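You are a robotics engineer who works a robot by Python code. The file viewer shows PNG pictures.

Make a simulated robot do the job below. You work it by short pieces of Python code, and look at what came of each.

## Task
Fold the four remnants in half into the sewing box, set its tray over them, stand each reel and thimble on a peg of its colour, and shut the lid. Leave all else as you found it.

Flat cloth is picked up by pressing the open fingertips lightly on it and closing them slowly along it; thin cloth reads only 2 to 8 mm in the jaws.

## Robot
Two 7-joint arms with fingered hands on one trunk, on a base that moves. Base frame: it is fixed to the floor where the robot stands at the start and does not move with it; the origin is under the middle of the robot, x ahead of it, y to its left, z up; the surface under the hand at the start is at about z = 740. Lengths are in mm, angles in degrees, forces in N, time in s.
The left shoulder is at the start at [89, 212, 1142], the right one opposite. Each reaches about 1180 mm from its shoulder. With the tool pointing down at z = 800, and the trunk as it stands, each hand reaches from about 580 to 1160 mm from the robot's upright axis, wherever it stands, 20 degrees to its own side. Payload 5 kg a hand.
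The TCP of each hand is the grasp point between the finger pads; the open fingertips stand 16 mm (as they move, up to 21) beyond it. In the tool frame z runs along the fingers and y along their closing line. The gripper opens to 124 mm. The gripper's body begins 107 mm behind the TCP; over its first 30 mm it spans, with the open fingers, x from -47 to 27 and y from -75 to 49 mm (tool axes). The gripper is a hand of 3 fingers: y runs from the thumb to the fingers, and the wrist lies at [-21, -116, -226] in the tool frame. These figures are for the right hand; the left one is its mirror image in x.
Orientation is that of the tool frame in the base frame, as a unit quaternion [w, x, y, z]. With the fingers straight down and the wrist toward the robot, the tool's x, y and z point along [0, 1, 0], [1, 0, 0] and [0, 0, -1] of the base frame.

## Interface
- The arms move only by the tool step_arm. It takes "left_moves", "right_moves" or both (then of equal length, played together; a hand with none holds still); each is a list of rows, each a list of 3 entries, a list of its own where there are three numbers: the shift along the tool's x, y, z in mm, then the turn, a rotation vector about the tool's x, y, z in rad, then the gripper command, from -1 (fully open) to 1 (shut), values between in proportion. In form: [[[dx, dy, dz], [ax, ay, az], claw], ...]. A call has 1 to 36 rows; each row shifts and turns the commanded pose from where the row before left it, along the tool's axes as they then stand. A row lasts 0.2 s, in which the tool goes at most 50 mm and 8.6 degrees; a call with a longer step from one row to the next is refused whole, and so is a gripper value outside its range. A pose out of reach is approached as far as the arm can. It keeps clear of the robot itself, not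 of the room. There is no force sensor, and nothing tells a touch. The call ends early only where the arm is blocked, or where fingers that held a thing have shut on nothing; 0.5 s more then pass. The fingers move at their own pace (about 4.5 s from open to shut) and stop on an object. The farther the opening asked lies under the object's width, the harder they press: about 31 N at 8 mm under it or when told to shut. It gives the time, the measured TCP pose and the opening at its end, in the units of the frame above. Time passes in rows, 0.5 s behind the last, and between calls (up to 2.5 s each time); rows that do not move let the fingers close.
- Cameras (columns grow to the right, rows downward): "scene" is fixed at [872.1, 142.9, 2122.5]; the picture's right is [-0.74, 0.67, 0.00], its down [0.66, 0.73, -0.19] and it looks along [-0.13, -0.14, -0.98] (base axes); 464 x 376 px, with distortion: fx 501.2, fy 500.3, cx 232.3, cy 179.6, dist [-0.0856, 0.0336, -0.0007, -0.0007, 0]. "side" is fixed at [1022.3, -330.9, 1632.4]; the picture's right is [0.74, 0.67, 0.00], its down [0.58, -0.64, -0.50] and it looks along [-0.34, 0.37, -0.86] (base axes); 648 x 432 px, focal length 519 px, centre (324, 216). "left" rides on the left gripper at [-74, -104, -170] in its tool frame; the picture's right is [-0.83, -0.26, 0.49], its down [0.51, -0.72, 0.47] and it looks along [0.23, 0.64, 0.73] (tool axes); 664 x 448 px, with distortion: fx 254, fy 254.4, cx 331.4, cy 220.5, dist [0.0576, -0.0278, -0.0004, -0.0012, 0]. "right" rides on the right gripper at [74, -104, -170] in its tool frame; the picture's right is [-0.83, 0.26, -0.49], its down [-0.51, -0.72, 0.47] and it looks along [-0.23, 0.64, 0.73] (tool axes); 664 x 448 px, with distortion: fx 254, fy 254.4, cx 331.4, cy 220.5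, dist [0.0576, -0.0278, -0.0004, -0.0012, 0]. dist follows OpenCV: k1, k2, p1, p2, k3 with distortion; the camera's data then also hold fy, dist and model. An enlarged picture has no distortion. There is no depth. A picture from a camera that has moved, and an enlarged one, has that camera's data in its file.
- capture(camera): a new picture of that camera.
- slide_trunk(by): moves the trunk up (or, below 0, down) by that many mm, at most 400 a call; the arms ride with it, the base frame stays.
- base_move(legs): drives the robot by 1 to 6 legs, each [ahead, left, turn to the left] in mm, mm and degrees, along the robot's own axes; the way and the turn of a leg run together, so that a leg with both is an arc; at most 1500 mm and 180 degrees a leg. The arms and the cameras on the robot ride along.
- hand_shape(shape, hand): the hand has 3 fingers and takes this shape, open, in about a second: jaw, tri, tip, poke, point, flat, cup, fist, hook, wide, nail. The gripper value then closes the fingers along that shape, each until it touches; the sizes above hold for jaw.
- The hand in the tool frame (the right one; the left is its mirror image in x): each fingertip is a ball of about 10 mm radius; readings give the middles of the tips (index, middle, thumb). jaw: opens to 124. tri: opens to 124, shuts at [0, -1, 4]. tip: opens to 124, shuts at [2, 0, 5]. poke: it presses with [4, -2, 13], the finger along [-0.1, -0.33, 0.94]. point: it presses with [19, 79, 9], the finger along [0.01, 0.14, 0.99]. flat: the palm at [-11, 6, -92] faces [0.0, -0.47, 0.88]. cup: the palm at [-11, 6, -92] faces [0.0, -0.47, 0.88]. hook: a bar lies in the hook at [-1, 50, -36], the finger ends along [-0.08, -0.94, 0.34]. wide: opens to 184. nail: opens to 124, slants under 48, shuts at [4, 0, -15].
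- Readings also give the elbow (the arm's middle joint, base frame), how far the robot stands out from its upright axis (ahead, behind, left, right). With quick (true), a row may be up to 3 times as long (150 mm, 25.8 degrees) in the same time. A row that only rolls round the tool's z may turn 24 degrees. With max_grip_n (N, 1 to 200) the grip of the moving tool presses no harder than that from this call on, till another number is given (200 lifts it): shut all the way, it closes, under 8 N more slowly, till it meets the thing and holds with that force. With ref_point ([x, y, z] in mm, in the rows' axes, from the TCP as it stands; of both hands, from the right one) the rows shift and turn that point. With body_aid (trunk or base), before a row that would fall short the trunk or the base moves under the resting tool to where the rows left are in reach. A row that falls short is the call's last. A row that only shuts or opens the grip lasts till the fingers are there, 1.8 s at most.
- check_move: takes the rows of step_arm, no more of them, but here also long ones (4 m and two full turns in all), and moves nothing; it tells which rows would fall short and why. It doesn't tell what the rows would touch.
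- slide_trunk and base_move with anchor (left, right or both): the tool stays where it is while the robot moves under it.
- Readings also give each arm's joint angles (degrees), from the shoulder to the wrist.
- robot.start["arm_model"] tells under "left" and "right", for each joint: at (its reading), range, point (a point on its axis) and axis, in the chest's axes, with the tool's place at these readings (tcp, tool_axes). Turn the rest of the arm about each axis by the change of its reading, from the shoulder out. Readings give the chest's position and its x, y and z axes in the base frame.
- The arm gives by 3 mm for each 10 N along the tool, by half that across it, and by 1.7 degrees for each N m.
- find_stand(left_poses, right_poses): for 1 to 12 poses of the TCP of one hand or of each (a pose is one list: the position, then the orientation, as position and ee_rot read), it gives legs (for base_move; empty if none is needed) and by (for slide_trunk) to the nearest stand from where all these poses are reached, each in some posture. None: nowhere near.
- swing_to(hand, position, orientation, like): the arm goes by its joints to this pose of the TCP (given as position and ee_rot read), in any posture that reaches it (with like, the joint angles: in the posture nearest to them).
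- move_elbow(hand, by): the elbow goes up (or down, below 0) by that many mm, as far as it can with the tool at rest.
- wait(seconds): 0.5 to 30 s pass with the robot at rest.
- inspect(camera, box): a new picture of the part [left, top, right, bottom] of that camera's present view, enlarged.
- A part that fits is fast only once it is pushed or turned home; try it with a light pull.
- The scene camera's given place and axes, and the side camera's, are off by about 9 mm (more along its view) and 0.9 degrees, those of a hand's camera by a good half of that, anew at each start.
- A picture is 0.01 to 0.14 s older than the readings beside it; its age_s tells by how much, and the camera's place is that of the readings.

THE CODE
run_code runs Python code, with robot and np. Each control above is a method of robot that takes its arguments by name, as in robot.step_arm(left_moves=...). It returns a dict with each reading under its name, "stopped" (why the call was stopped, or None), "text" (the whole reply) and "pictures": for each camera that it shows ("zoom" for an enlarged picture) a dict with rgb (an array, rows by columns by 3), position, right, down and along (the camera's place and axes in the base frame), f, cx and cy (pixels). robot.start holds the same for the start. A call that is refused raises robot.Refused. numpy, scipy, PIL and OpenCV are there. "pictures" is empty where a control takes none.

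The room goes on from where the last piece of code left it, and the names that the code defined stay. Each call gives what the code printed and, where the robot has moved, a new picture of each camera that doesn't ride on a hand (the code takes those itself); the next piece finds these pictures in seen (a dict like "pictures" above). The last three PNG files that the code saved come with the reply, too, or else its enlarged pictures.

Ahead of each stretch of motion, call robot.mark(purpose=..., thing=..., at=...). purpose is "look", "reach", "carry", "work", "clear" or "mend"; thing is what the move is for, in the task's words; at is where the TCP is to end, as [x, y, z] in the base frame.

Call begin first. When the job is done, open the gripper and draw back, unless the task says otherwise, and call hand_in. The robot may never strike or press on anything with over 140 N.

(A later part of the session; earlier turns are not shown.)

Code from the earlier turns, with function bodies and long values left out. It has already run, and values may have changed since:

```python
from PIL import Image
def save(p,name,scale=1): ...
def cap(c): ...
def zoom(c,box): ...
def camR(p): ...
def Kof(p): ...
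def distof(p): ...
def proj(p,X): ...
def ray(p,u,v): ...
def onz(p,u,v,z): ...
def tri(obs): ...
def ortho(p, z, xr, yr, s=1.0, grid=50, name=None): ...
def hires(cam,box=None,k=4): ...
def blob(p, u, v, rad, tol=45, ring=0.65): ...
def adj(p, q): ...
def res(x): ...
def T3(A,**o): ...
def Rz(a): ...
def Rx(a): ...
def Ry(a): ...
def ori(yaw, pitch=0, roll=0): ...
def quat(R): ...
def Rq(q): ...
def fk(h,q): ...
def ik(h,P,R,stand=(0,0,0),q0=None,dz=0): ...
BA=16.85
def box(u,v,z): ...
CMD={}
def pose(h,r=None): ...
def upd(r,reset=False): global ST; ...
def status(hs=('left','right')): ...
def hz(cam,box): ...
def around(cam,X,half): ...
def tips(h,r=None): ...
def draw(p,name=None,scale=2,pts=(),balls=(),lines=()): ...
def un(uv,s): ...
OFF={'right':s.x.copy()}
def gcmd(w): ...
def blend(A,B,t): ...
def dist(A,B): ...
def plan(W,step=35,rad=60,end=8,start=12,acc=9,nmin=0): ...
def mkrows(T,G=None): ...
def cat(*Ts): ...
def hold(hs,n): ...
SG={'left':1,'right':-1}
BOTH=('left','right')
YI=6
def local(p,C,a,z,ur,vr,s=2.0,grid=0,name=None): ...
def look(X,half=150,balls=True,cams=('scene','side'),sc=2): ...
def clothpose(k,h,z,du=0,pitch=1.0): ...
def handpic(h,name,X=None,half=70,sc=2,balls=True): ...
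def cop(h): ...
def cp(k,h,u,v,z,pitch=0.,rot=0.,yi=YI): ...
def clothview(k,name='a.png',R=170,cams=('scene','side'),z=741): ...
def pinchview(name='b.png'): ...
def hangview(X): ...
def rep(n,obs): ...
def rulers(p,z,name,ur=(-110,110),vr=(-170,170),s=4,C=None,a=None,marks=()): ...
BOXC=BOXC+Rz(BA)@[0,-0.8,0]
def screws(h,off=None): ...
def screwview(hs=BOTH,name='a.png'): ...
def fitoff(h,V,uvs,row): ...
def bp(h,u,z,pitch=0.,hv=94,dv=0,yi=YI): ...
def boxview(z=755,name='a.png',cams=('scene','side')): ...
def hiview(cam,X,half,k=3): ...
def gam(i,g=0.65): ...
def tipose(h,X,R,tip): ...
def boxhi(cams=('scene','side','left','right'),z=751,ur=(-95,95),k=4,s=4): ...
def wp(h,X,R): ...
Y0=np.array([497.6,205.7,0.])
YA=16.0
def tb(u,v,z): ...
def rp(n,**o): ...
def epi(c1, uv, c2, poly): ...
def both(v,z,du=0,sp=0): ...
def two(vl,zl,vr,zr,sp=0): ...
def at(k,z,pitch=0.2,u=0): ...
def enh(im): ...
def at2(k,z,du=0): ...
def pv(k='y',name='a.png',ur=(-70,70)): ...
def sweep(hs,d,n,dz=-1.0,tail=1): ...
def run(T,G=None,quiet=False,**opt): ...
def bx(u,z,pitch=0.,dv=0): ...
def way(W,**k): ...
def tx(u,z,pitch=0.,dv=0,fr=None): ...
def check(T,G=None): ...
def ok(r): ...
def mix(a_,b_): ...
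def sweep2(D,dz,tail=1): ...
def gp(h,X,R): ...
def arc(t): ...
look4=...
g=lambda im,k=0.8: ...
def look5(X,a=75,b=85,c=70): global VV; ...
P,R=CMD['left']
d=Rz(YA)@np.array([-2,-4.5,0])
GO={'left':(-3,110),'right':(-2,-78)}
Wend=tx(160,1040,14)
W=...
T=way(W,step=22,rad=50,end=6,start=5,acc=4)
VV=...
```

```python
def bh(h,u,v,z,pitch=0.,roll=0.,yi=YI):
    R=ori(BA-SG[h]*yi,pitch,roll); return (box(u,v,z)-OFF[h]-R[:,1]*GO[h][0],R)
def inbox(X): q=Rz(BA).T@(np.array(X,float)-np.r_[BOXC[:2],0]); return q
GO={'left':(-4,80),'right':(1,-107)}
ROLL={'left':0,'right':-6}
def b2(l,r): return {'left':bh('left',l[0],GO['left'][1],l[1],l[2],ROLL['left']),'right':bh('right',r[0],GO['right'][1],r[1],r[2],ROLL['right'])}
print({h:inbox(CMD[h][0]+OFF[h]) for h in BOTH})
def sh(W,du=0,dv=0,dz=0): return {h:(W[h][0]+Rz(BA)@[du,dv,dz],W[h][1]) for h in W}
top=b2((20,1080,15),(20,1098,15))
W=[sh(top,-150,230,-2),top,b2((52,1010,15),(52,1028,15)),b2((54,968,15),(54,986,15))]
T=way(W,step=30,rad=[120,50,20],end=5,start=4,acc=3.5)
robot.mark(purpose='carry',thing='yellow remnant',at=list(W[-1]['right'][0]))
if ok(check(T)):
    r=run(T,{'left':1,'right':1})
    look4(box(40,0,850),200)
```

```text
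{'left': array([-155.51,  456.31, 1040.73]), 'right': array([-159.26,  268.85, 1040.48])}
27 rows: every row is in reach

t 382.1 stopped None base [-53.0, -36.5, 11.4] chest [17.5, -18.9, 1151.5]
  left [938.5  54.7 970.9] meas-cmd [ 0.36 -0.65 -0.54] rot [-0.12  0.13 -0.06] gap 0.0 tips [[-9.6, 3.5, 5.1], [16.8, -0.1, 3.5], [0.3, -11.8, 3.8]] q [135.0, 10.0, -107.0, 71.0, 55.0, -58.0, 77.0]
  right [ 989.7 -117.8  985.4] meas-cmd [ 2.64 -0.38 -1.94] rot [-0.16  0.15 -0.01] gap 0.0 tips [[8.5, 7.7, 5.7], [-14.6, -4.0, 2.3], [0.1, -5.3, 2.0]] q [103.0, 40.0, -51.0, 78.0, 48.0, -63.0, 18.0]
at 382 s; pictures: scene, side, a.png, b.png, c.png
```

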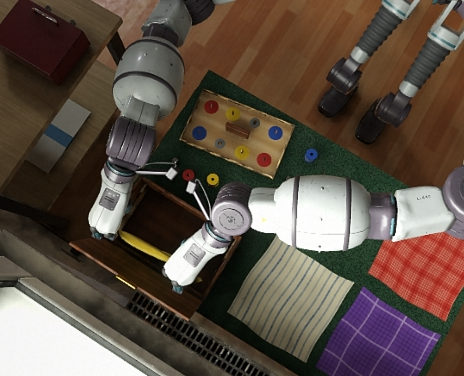

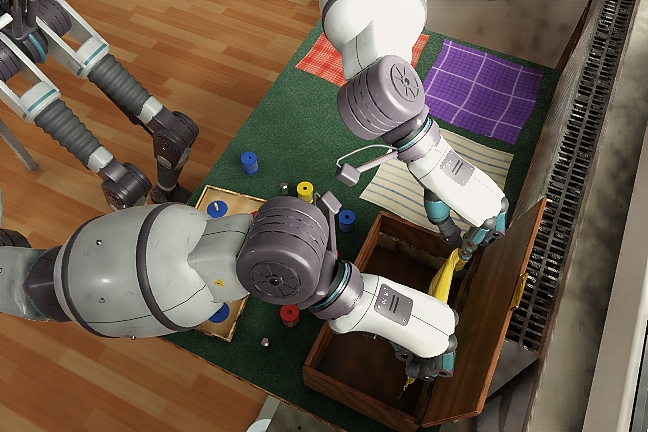

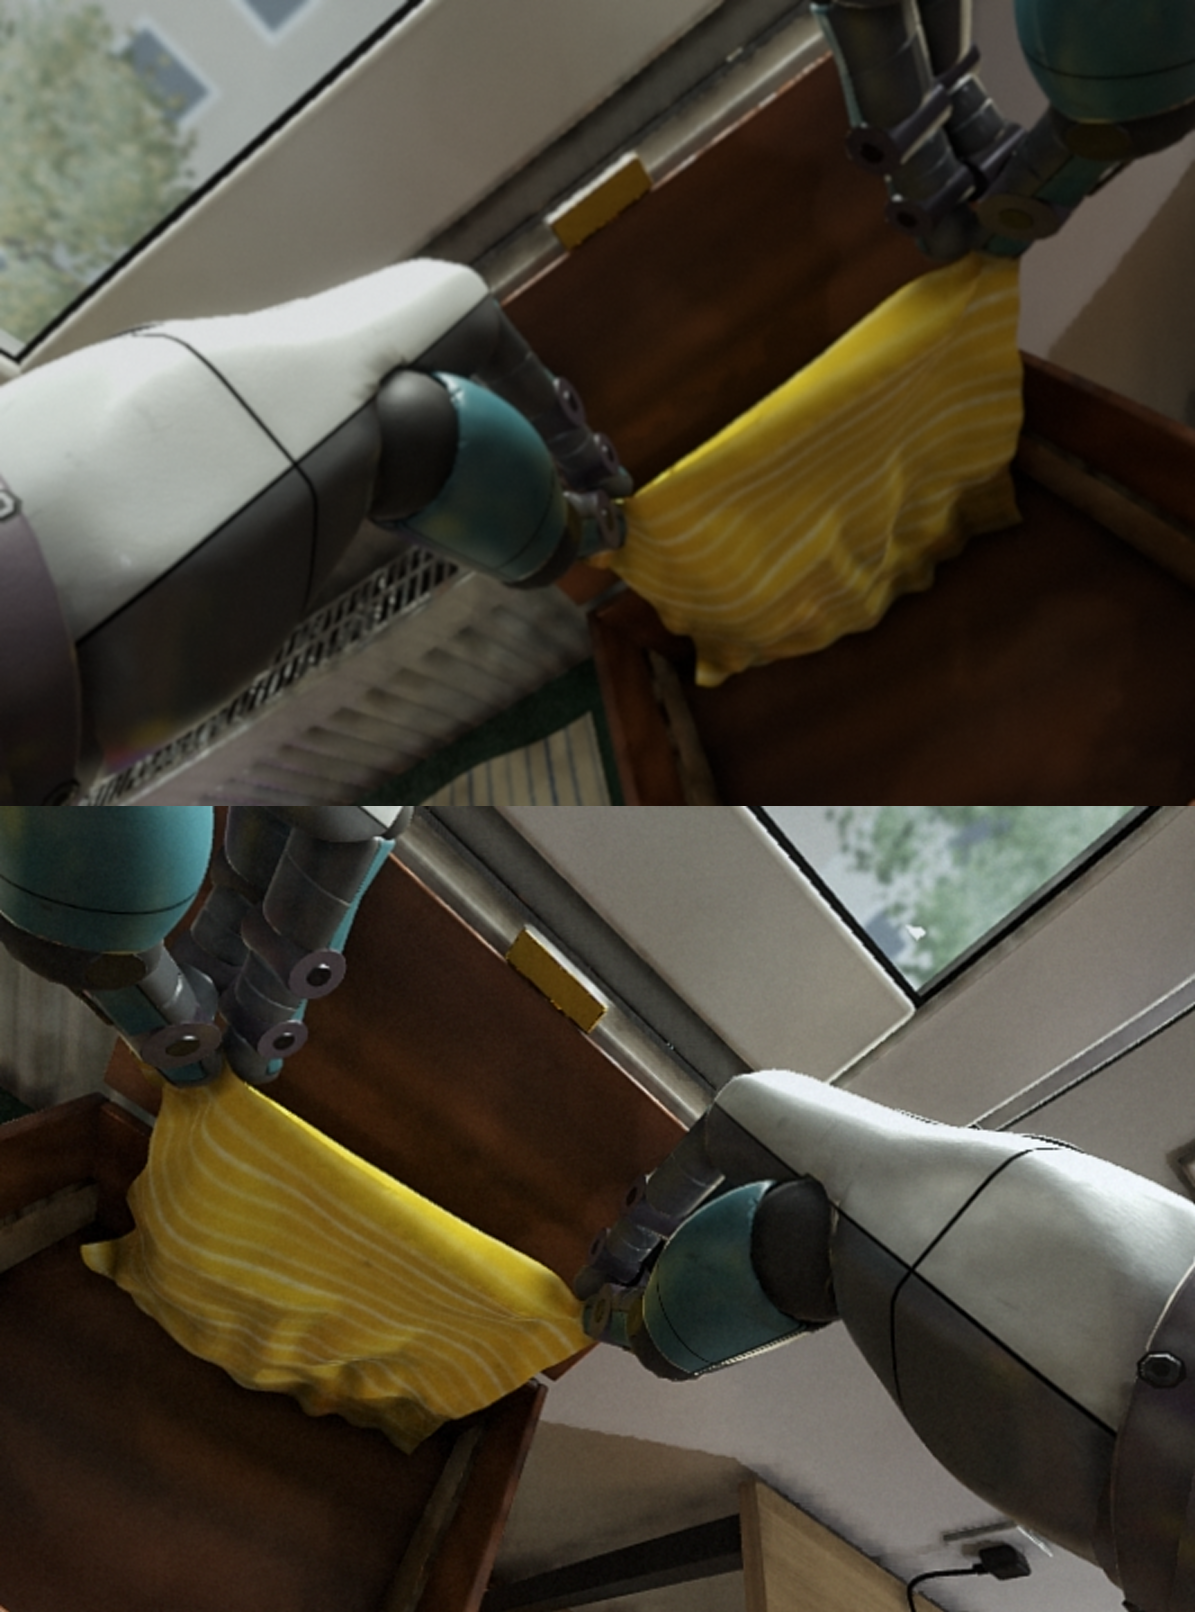

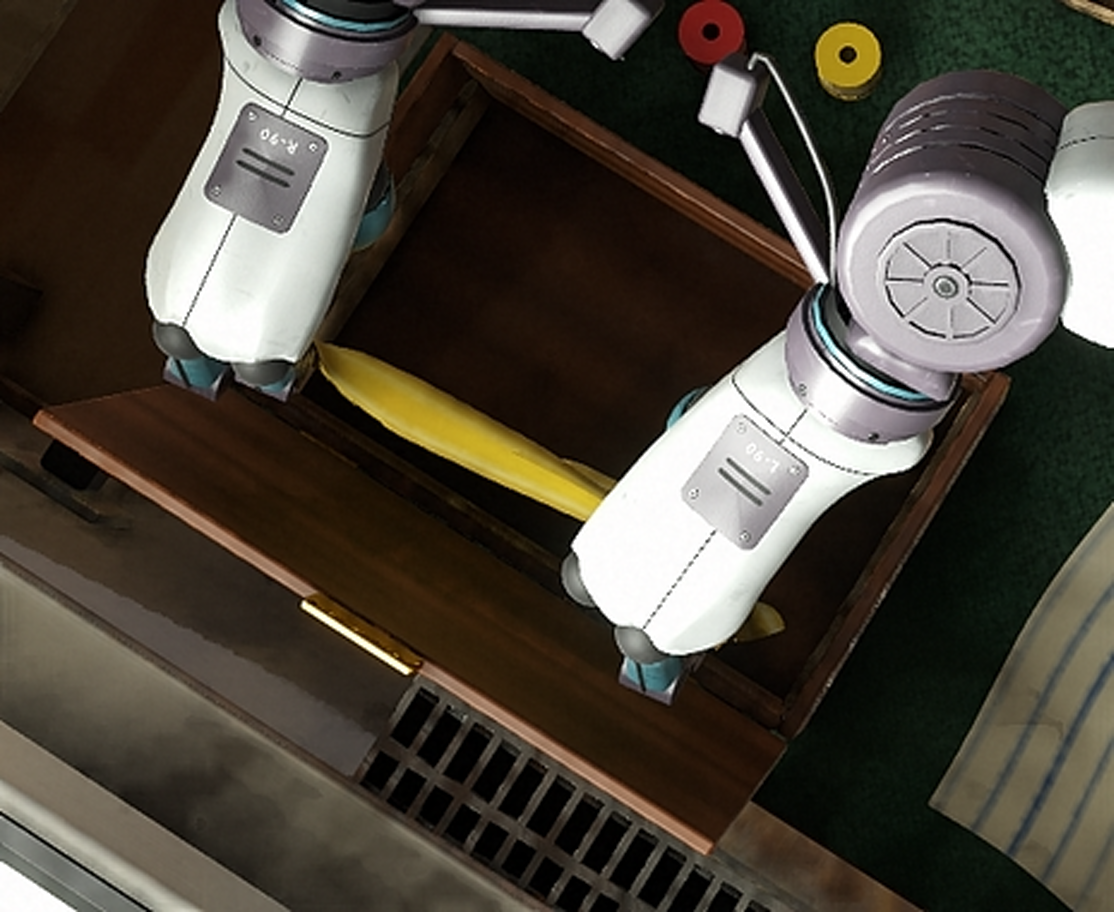

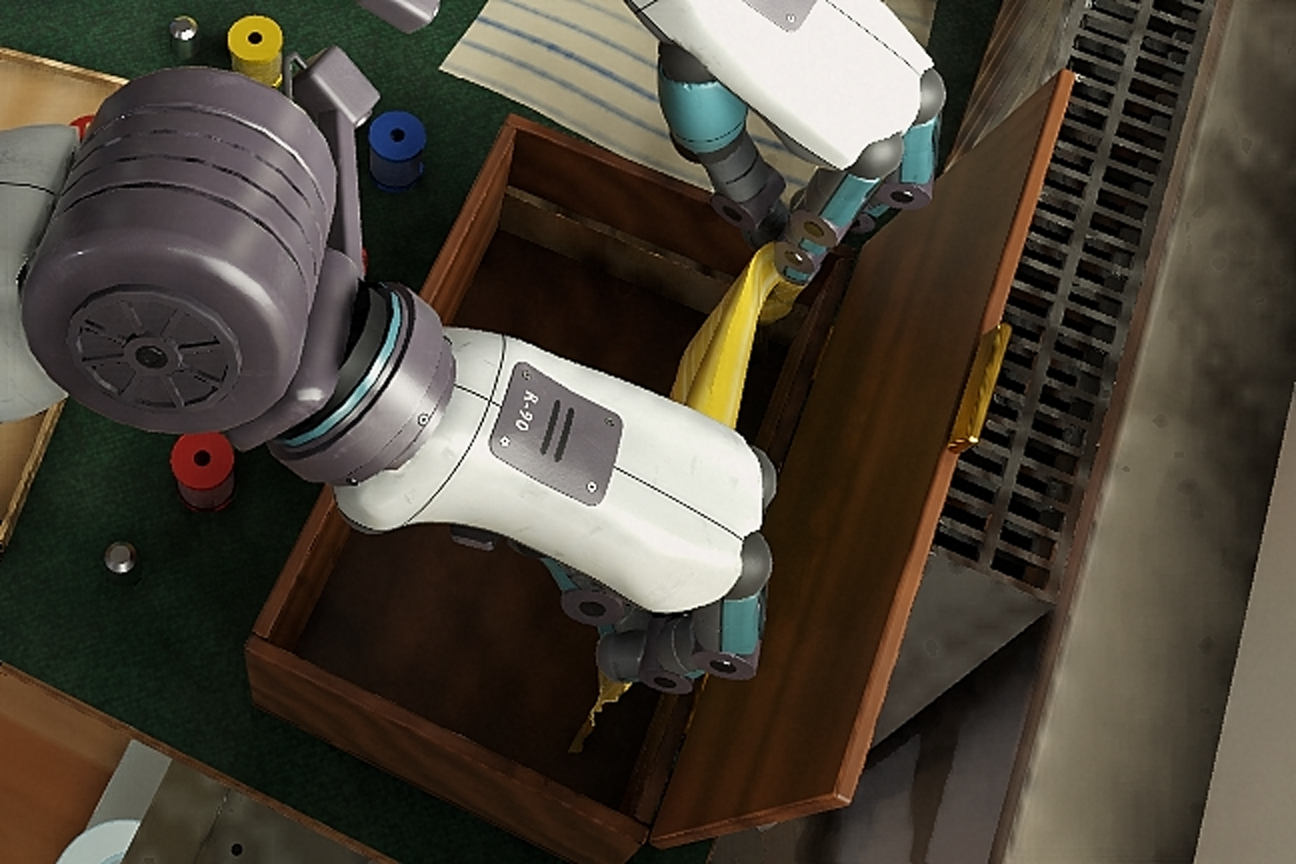

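```python
def rb(n,**o):
    X,e=tri([(VV[c],*uv) for c,uv in o.items()]); print(n,inbox(X),e); return X
_=rb('bottom right',left=un((1021,521),1.8),right=un((410,1453-806),1.8),side=un((578,752),2))
_=rb('bottom left',left=un((698,684),1.8),right=un((82,1247-806),1.8))
_=rb('mid',left=un((870,622),1.8),right=un((240,1385-806),1.8))
PROF=np.array([(-14,14),(-21,8),(-24,0),(-40,-20),(-50,-45),(-62,-65),(-66,-90),(-75,-107),(-85,-137),(-130,-170),(49,-137),(49,-107),(55,-100),(52,-50),(38,-22),(25,-5),(21,8),(14,14)],float)
def clear(T):
    out={}
    for h in T:
        f=[];b=[]
        for P,R in T[h]:
            pr=np.concatenate([np.linspace(a,c,8) for a,c in zip(PROF[:-1],PROF[1:])])
            X=np.array([inbox(P+OFF[h]+R@[0,y,z]) for y,z in pr]); m=X[:,2]<854
            f.append(round(X[m,0].min()+85.3) if m.any() else 99); b.append(round(85.3-X[m,0].max()) if m.any() else 99)
        print(h,'front',f,'back',b)
W=[b2((52,958,14),(52,976,14)),b2((20,927,9),(20,945,9)),b2((-40,864,0),(-40,882,0)),b2((-38,840,0),(-40,852,0)),b2((-12,818,2),(-8,838,5)),b2((6,800,6),(17,816,11)),b2((16,784,9),(31,793,16))]
T=way(W,step=16,rad=[6,20,10,10,15,12],end=4,start=4,acc=3.5); clear(T); check(T)
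```

```text
bottom right [  57.44 -109.27  759.16] [5.41 3.94 1.92]
bottom left [ 57.04 117.79 778.93] [4.25 4.25]
mid [ 36.97   2.91 781.14] [2.17 2.17]
left front [99, 99, 99, 99, 99, 99, 99, 99, 99, 99, 28, 22, 19, 26, 31, 32, 31, 29, 30, 30, 30] back [99, 99, 99, 99, 99, 99, 99, 99, 99, 99, 99, 93, 76, 61, 47, 37, 31, 26, 24, 23, 22]
right front [99, 99, 99, 99, 99, 99, 99, 99, 99, 99, 99, 23, 25, 32, 38, 41, 39, 34, 32, 32, 31] back [99, 99, 99, 99, 99, 99, 99, 99, 99, 99, 99, 105, 92, 74, 57, 44, 34, 28, 24, 22, 20]
21 rows: every row is in reach
at 385 s; pictures: scene, side
```

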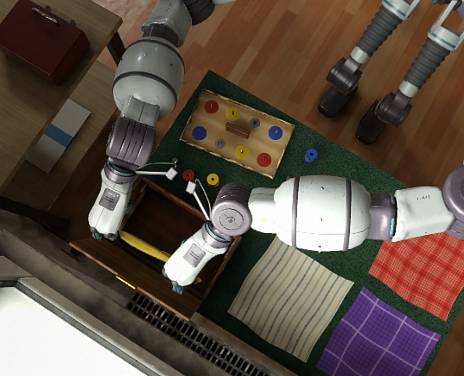

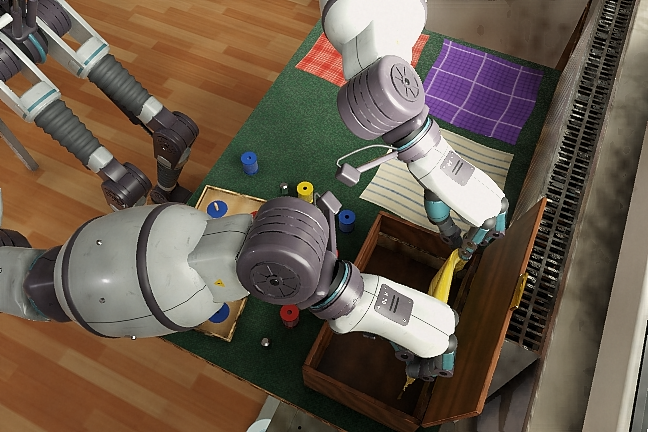

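```python
W=[b2((53,954,14),(53,974,14)),b2((20,922,9),(20,942,9)),b2((-44,858,0),(-44,878,0)),b2((-42,842,0),(-44,856,0))]
T=way(W,step=16,rad=[6,20,10],end=4,start=4,acc=3.5); clear(T)
robot.mark(purpose='work',thing='yellow remnant',at=list(W[-1]['right'][0]))
r=run(T,{'left':1,'right':1})
look4(box(0,0,790),170)
```

```text
left front [99, 99, 99, 99, 99, 99, 99, 99, 99, 99, 30, 23, 20, 16, 14] back [99, 99, 99, 99, 99, 99, 99, 99, 99, 99, 101, 101, 99, 97, 95]
right front [99, 99, 99, 99, 99, 99, 99, 99, 99, 99, 99, 99, 24, 19, 17] back [99, 99, 99, 99, 99, 99, 99, 99, 99, 99, 99, 99, 113, 109, 108]
t 388.1 stopped None base [-53.1, -36.5, 11.4] chest [16.9, -18.9, 1152.4]
  left [846.2  27.5 844.3] meas-cmd [-0.19 -0.05 -0.1 ] rot [-0.25  0.06 -0.14] gap 0.0 tips [[-9.6, 3.5, 5.1], [16.8, -0.1, 3.5], [0.3, -11.8, 3.8]] q [129.0, 12.0, -107.0, 78.0, 61.0, -63.0, 78.0]
  right [ 895.6 -145.5  855.5] meas-cmd [ 2.37  0.34 -2.1 ] rot [-0.03 -0.03  0.03] gap 0.0 tips [[8.8, 7.8, 5.8], [-14.6, -4.0, 2.3], [1.4, -5.4, 2.1]] q [96.0, 45.0, -55.0, 87.0, 51.0, -71.0, 21.0]
at 388 s; pictures: scene, side, a.png, b.png, c.png
```

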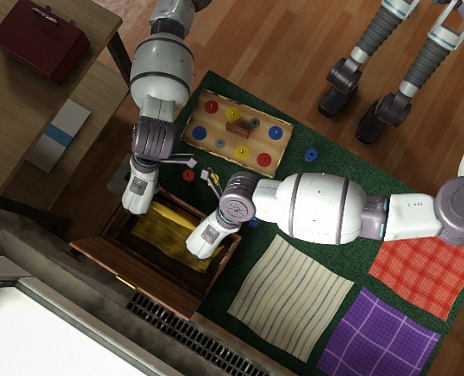

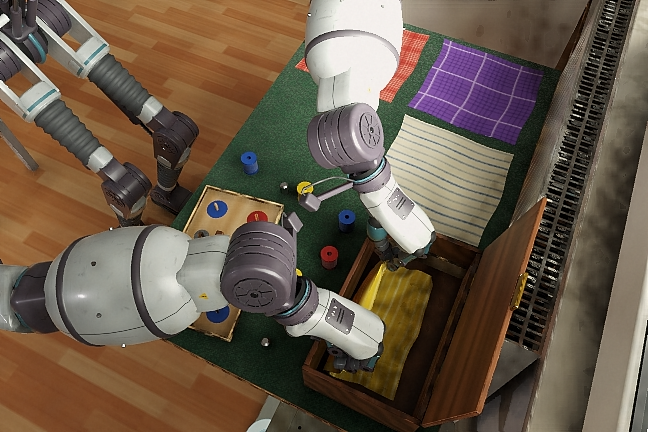

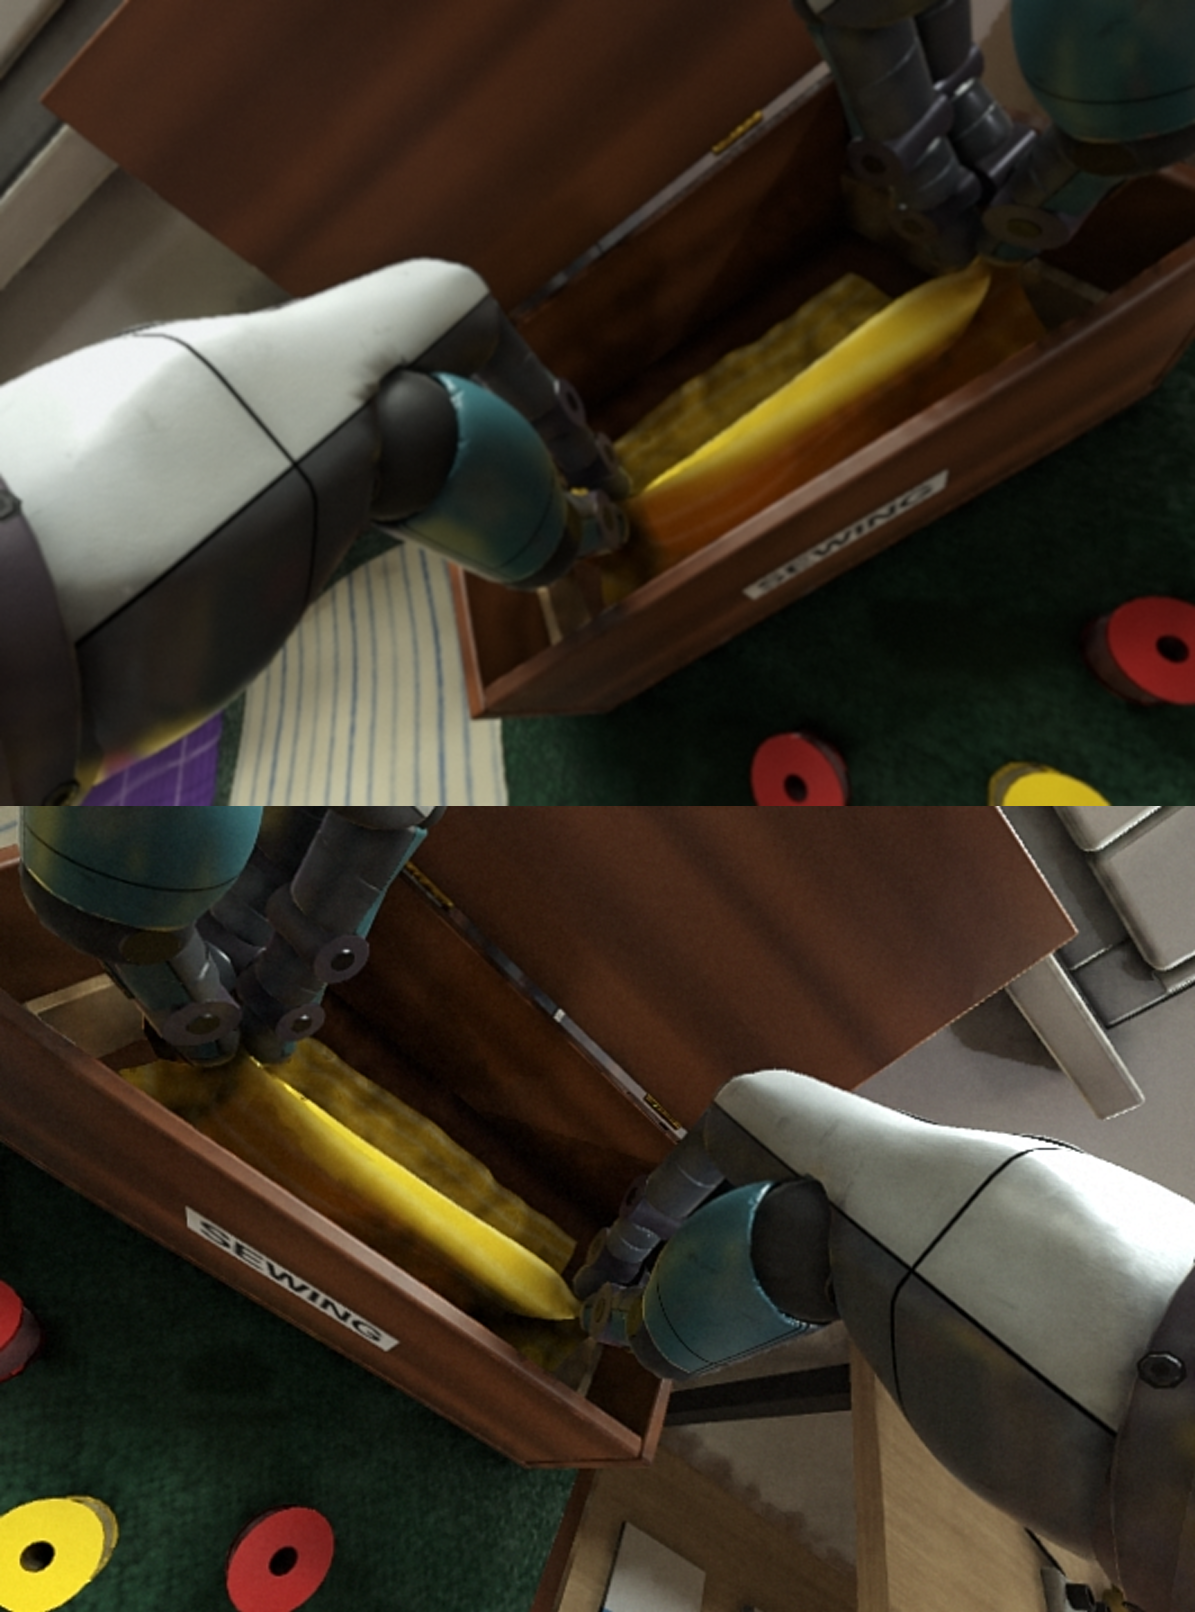

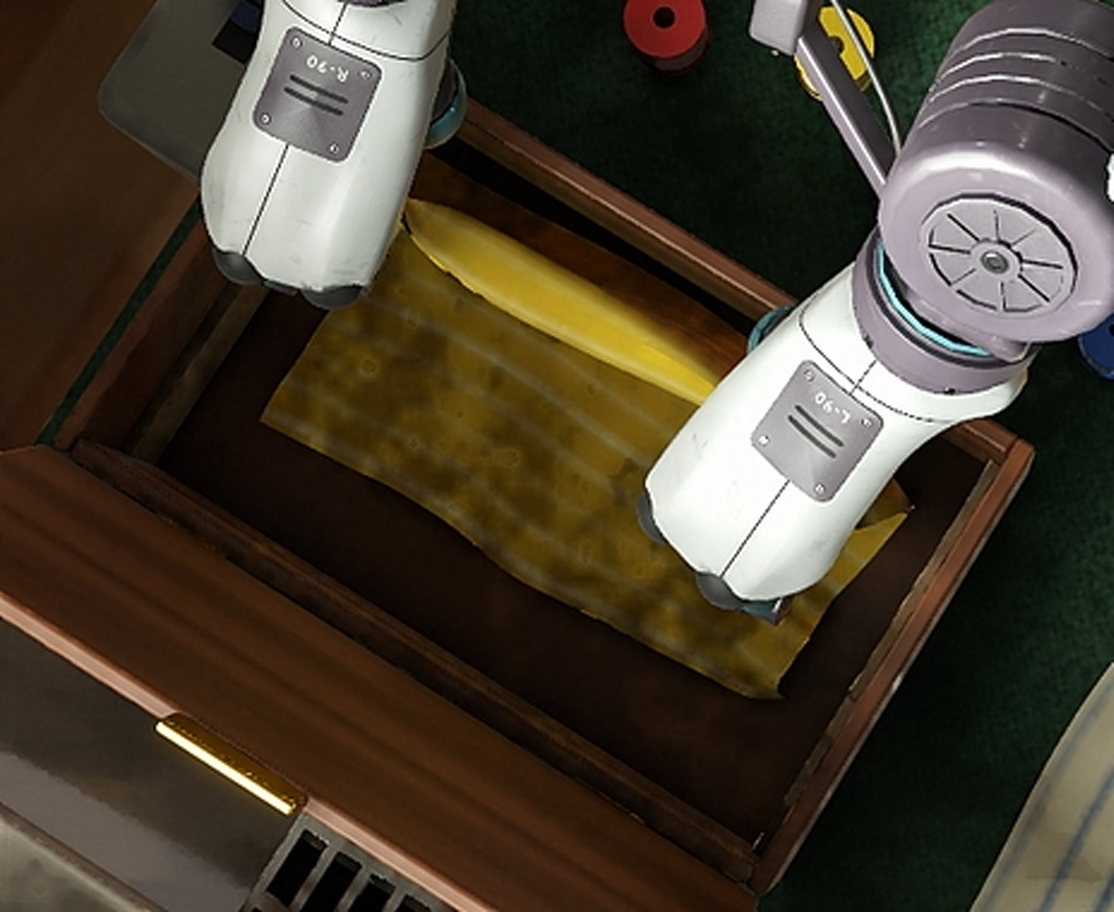

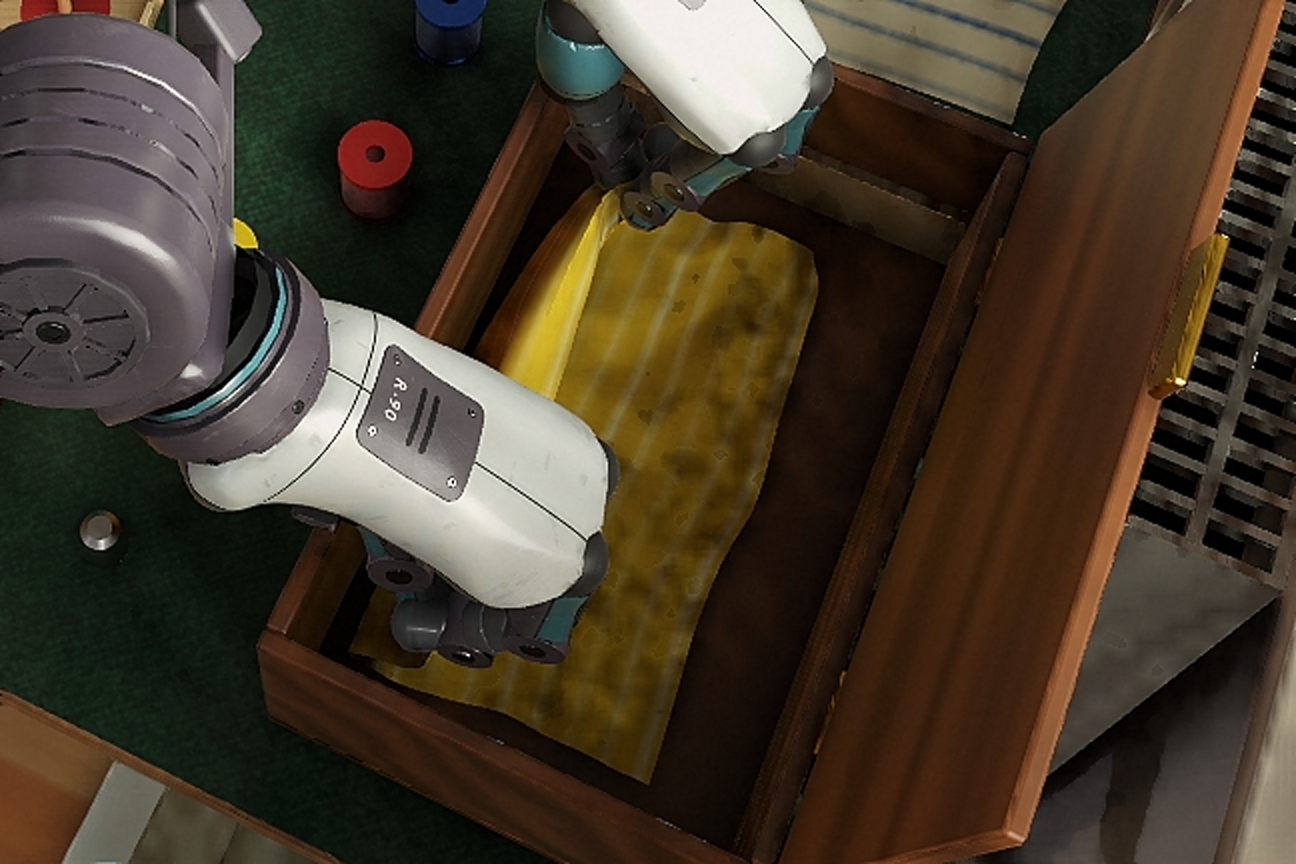

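```python
for n,uv in dict(R=(262,420),m1=(400,490),m2=(500,565),m3=(620,630),L=(780,698),Ls=(830,605),Lf=(908,512)).items(): print(n,inbox(onz(VV['scene'],*un(uv,2.4),750)))
for n,uv in dict(R=(650,785),m=(755,505),L=(812,252),Rs=(500,712),Rf=(375,668)).items(): print(n,inbox(onz(VV['side'],*un(uv,2),750)))
boxview()
```

```text
R [  49.41 -113.51  750.  ]
m1 [ 43.83 -52.27 750.  ]
m2 [ 47.7   -3.02 750.  ]
m3 [ 44.23  50.38 750.  ]
L [ 33.62 117.26 750.  ]
Ls [ -6.76 114.85 750.  ]
Lf [-53.32 121.76 750.  ]
R [  50.44 -113.48  750.  ]
m [ 48.37   6.26 750.  ]
L [ 31.55 121.73 750.  ]
Rs [ -11.89 -113.27  750.  ]
Rf [ -62.65 -118.98  750.  ]
at 389 s; pictures: a.png
```

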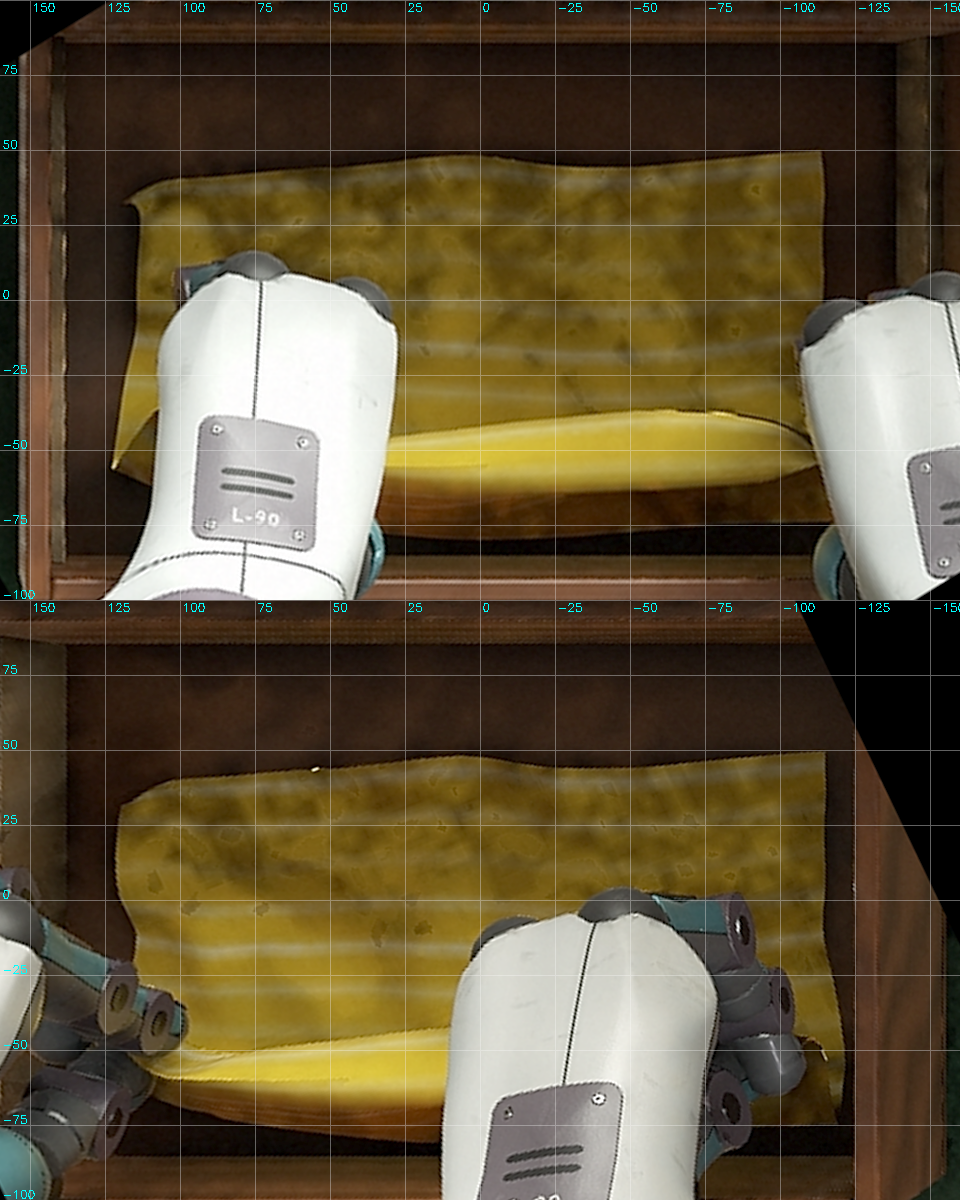

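```python
GO={'left':(-4,78),'right':(1,-108)}
W=[b2((-22,828,2),(-12,843,4)),b2((-4,806,6),(16,820,10)),b2((7,786,9),(33,792,16)),b2((7,774,9),(33,776,17))]
T=way(W,step=13,rad=[15,15,8],end=4,start=4,acc=3.5); clear(T)
r=run(T,{'left':1,'right':1})
_=boxview()
VV={h:around(h,box(20,0,770),120) for h in BOTH}; Image.fromarray(np.vstack([gam(draw(VV[h],None,1.8),0.7) if False else np.clip((draw(VV[h],None,1.8)/255.)**0.7*255,0,255).astype(np.uint8) for h in BOTH])).save('b.png')
```

```text
left front [16, 18, 19, 22, 25, 27, 26, 22, 22, 21, 20, 19, 17] back [91, 85, 78, 68, 58, 51, 43, 38, 33, 32, 31, 31, 31]
right front [20, 26, 30, 36, 39, 42, 44, 39, 34, 31, 26, 20, 16] back [104, 97, 87, 74, 60, 48, 37, 29, 23, 18, 18, 19, 19]
t 392.1 stopped None base [-53.1, -36.5, 11.4] chest [16.6, -18.9, 1152.4]
  left [893.1  39.9 777.3] meas-cmd [-0.72  0.07  0.27] rot [0.03 0.12 0.06] gap 0.0 tips [[-9.6, 3.5, 5.1], [16.8, -0.1, 3.5], [0.3, -11.8, 3.8]] q [124.0, 9.0, -111.0, 72.0, 47.0, -56.0, 85.0]
  right [ 968.5 -123.8  775.6] meas-cmd [ 1.24  0.66 -1.71] rot [-0.01  0.51  0.16] gap 0.0 tips [[9.0, 6.8, 7.2], [-14.6, -4.0, 2.3], [0.5, -4.8, 1.8]] q [88.0, 41.0, -54.0, 79.0, 37.0, -46.0, 25.0]
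at 392 s; pictures: scene, side, a.png, b.png
```

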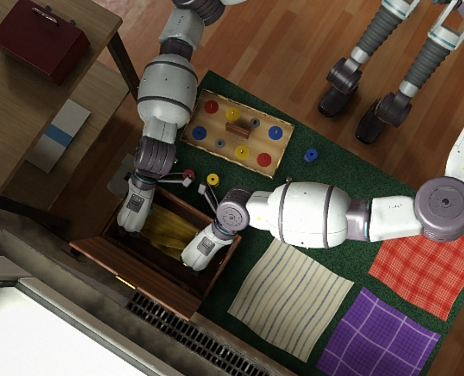

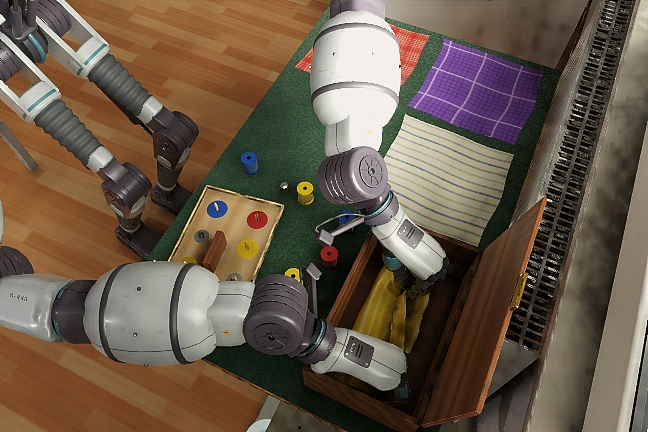

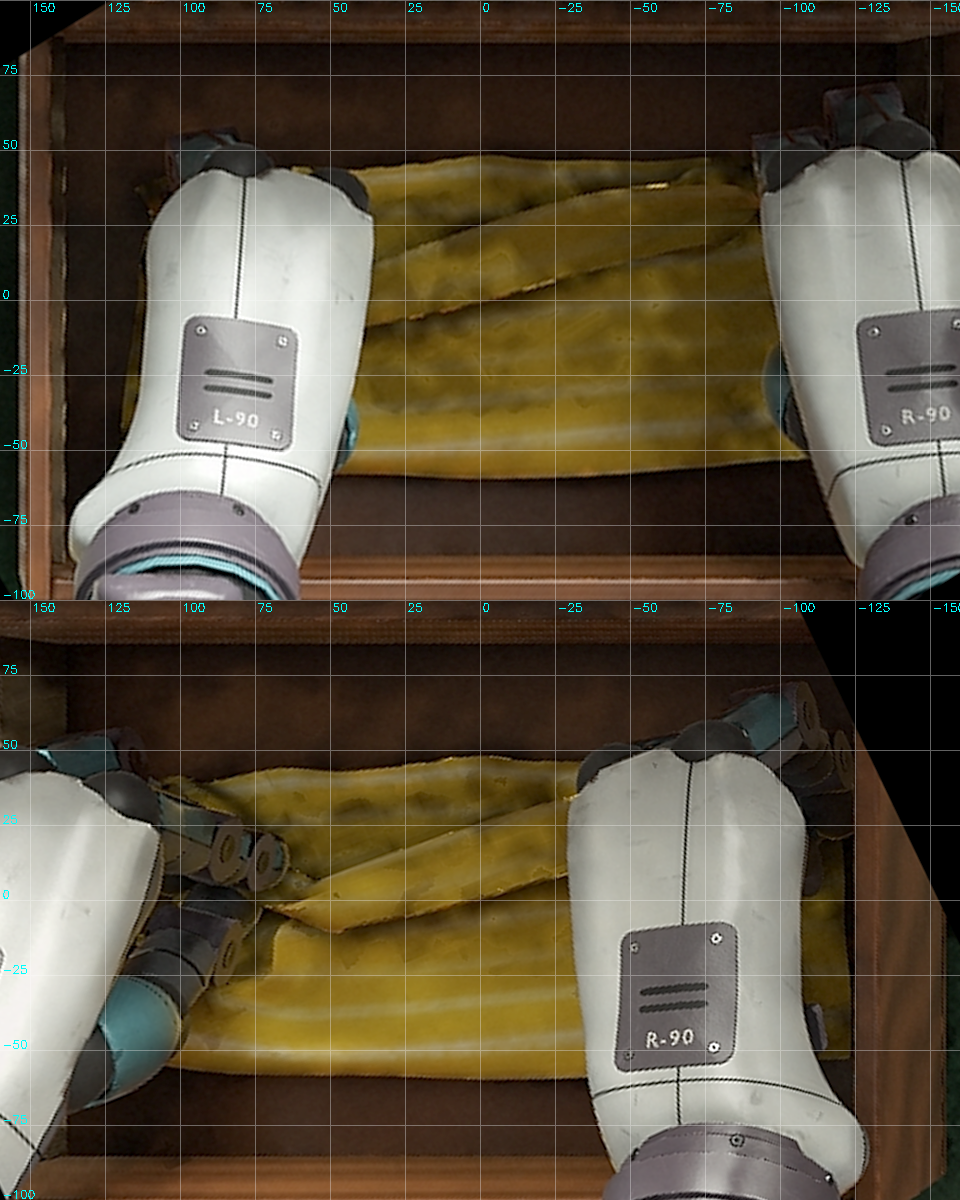

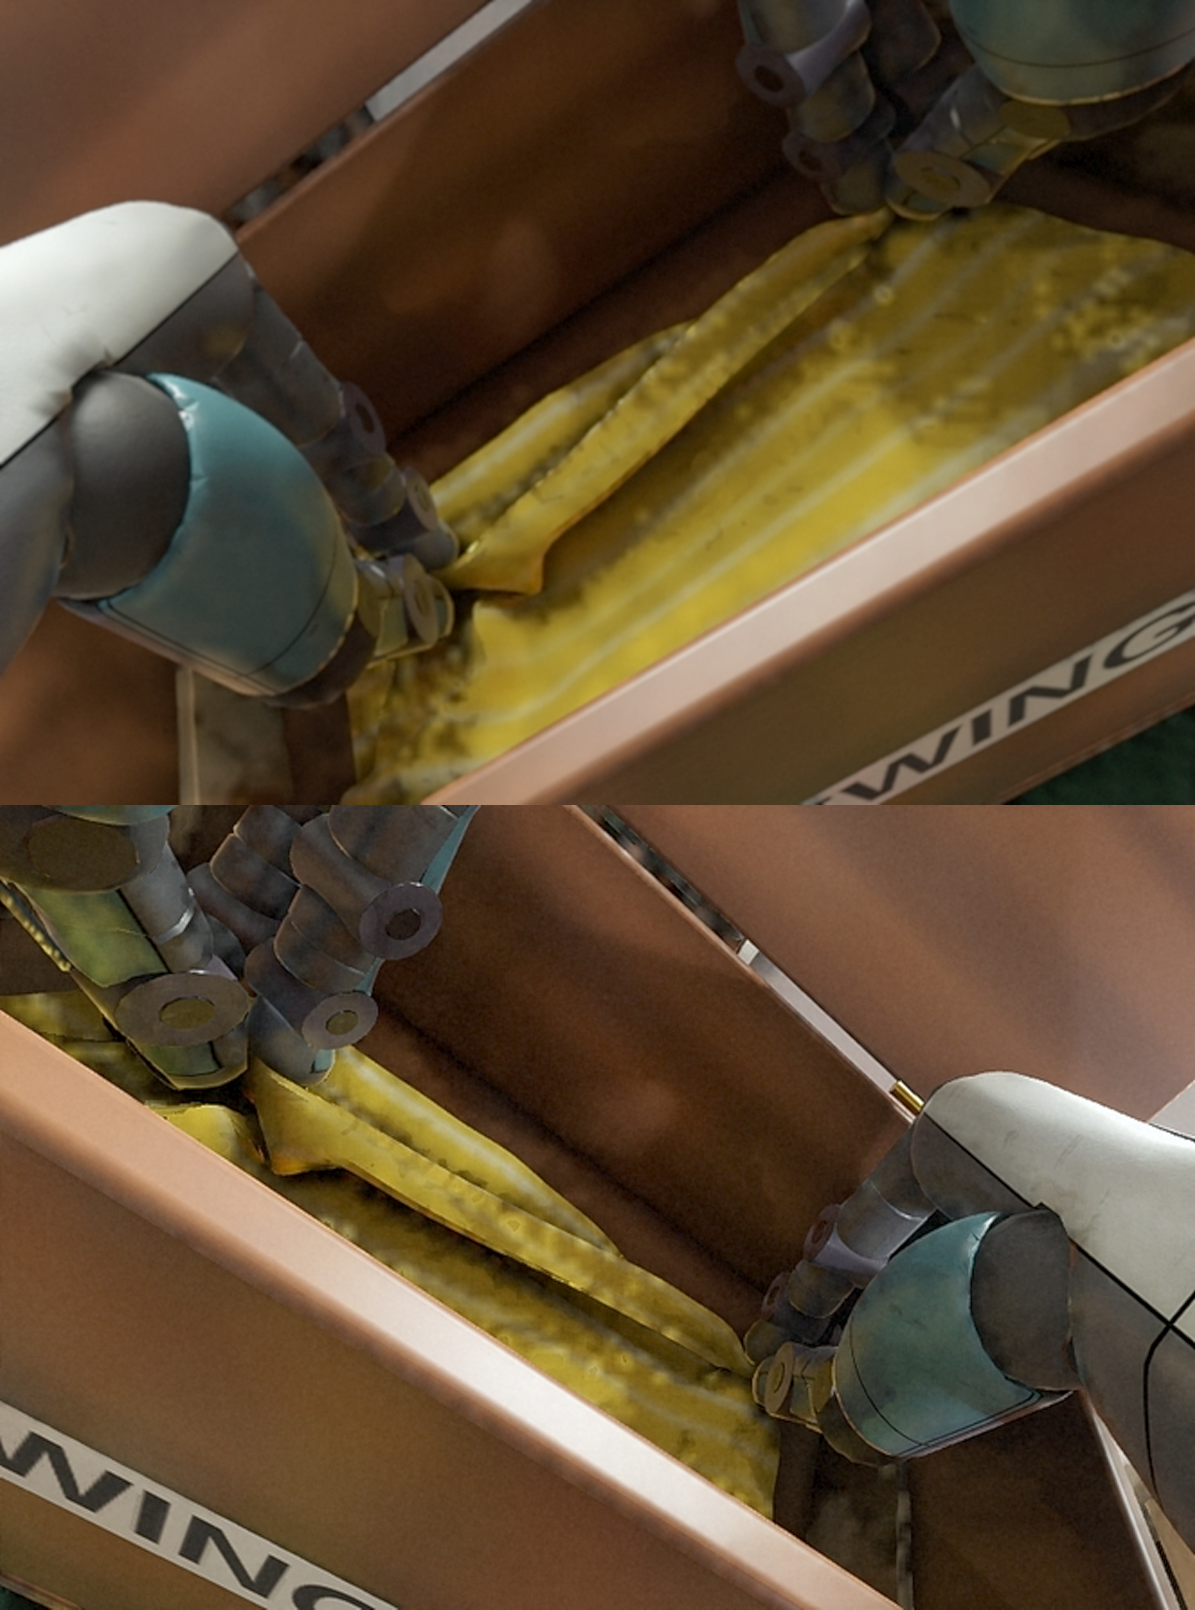

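```python
W=[b2((22,778,12),(41,778,20)),b2((35,772,15),(48,773,23))]
T=way(W,step=8,rad=[8],end=3,start=4,acc=3); clear(T)
r=run(T,{'left':1,'right':1})
def hv(X=None,half=120,name='b.png'):
    global VV
    X=box(20,0,770) if X is None else X
    VV={h:around(h,X,half) for h in BOTH}; Image.fromarray(np.vstack([np.clip((draw(VV[h],None,1.8)/255.)**0.7*255,0,255).astype(np.uint8) for h in BOTH])).save(name)
_=boxview(); hv()
```

```text
left front [19, 23, 27, 28, 29, 29, 28] back [29, 25, 20, 16, 13, 11, 9]
right front [17, 16, 17, 16, 14, 12, 12] back [18, 16, 15, 13, 12, 11, 10]
t 394.2 stopped None base [-53.1, -36.5, 11.4] chest [16.1, -18.7, 1153.9]
  left [919.5  47.3 775.6] meas-cmd [-1.03 -0.63  0.16] rot [-0.31  0.44 -0.08] gap 0.0 tips [[-9.6, 3.5, 5.1], [16.8, -0.1, 3.5], [0.3, -11.8, 3.8]] q [122.0, 8.0, -112.0, 70.0, 40.0, -53.0, 90.0]
  right [ 982.6 -119.6  773.2] meas-cmd [ 0.95  0.5  -1.01] rot [-0.05  0.54  0.25] gap 0.0 tips [[9.0, 6.8, 7.2], [-14.6, -3.5, 0.8], [0.5, -4.8, 1.8]] q [85.0, 41.0, -52.0, 78.0, 32.0, -40.0, 28.0]
at 394 s; pictures: scene, side, a.png, b.png
```

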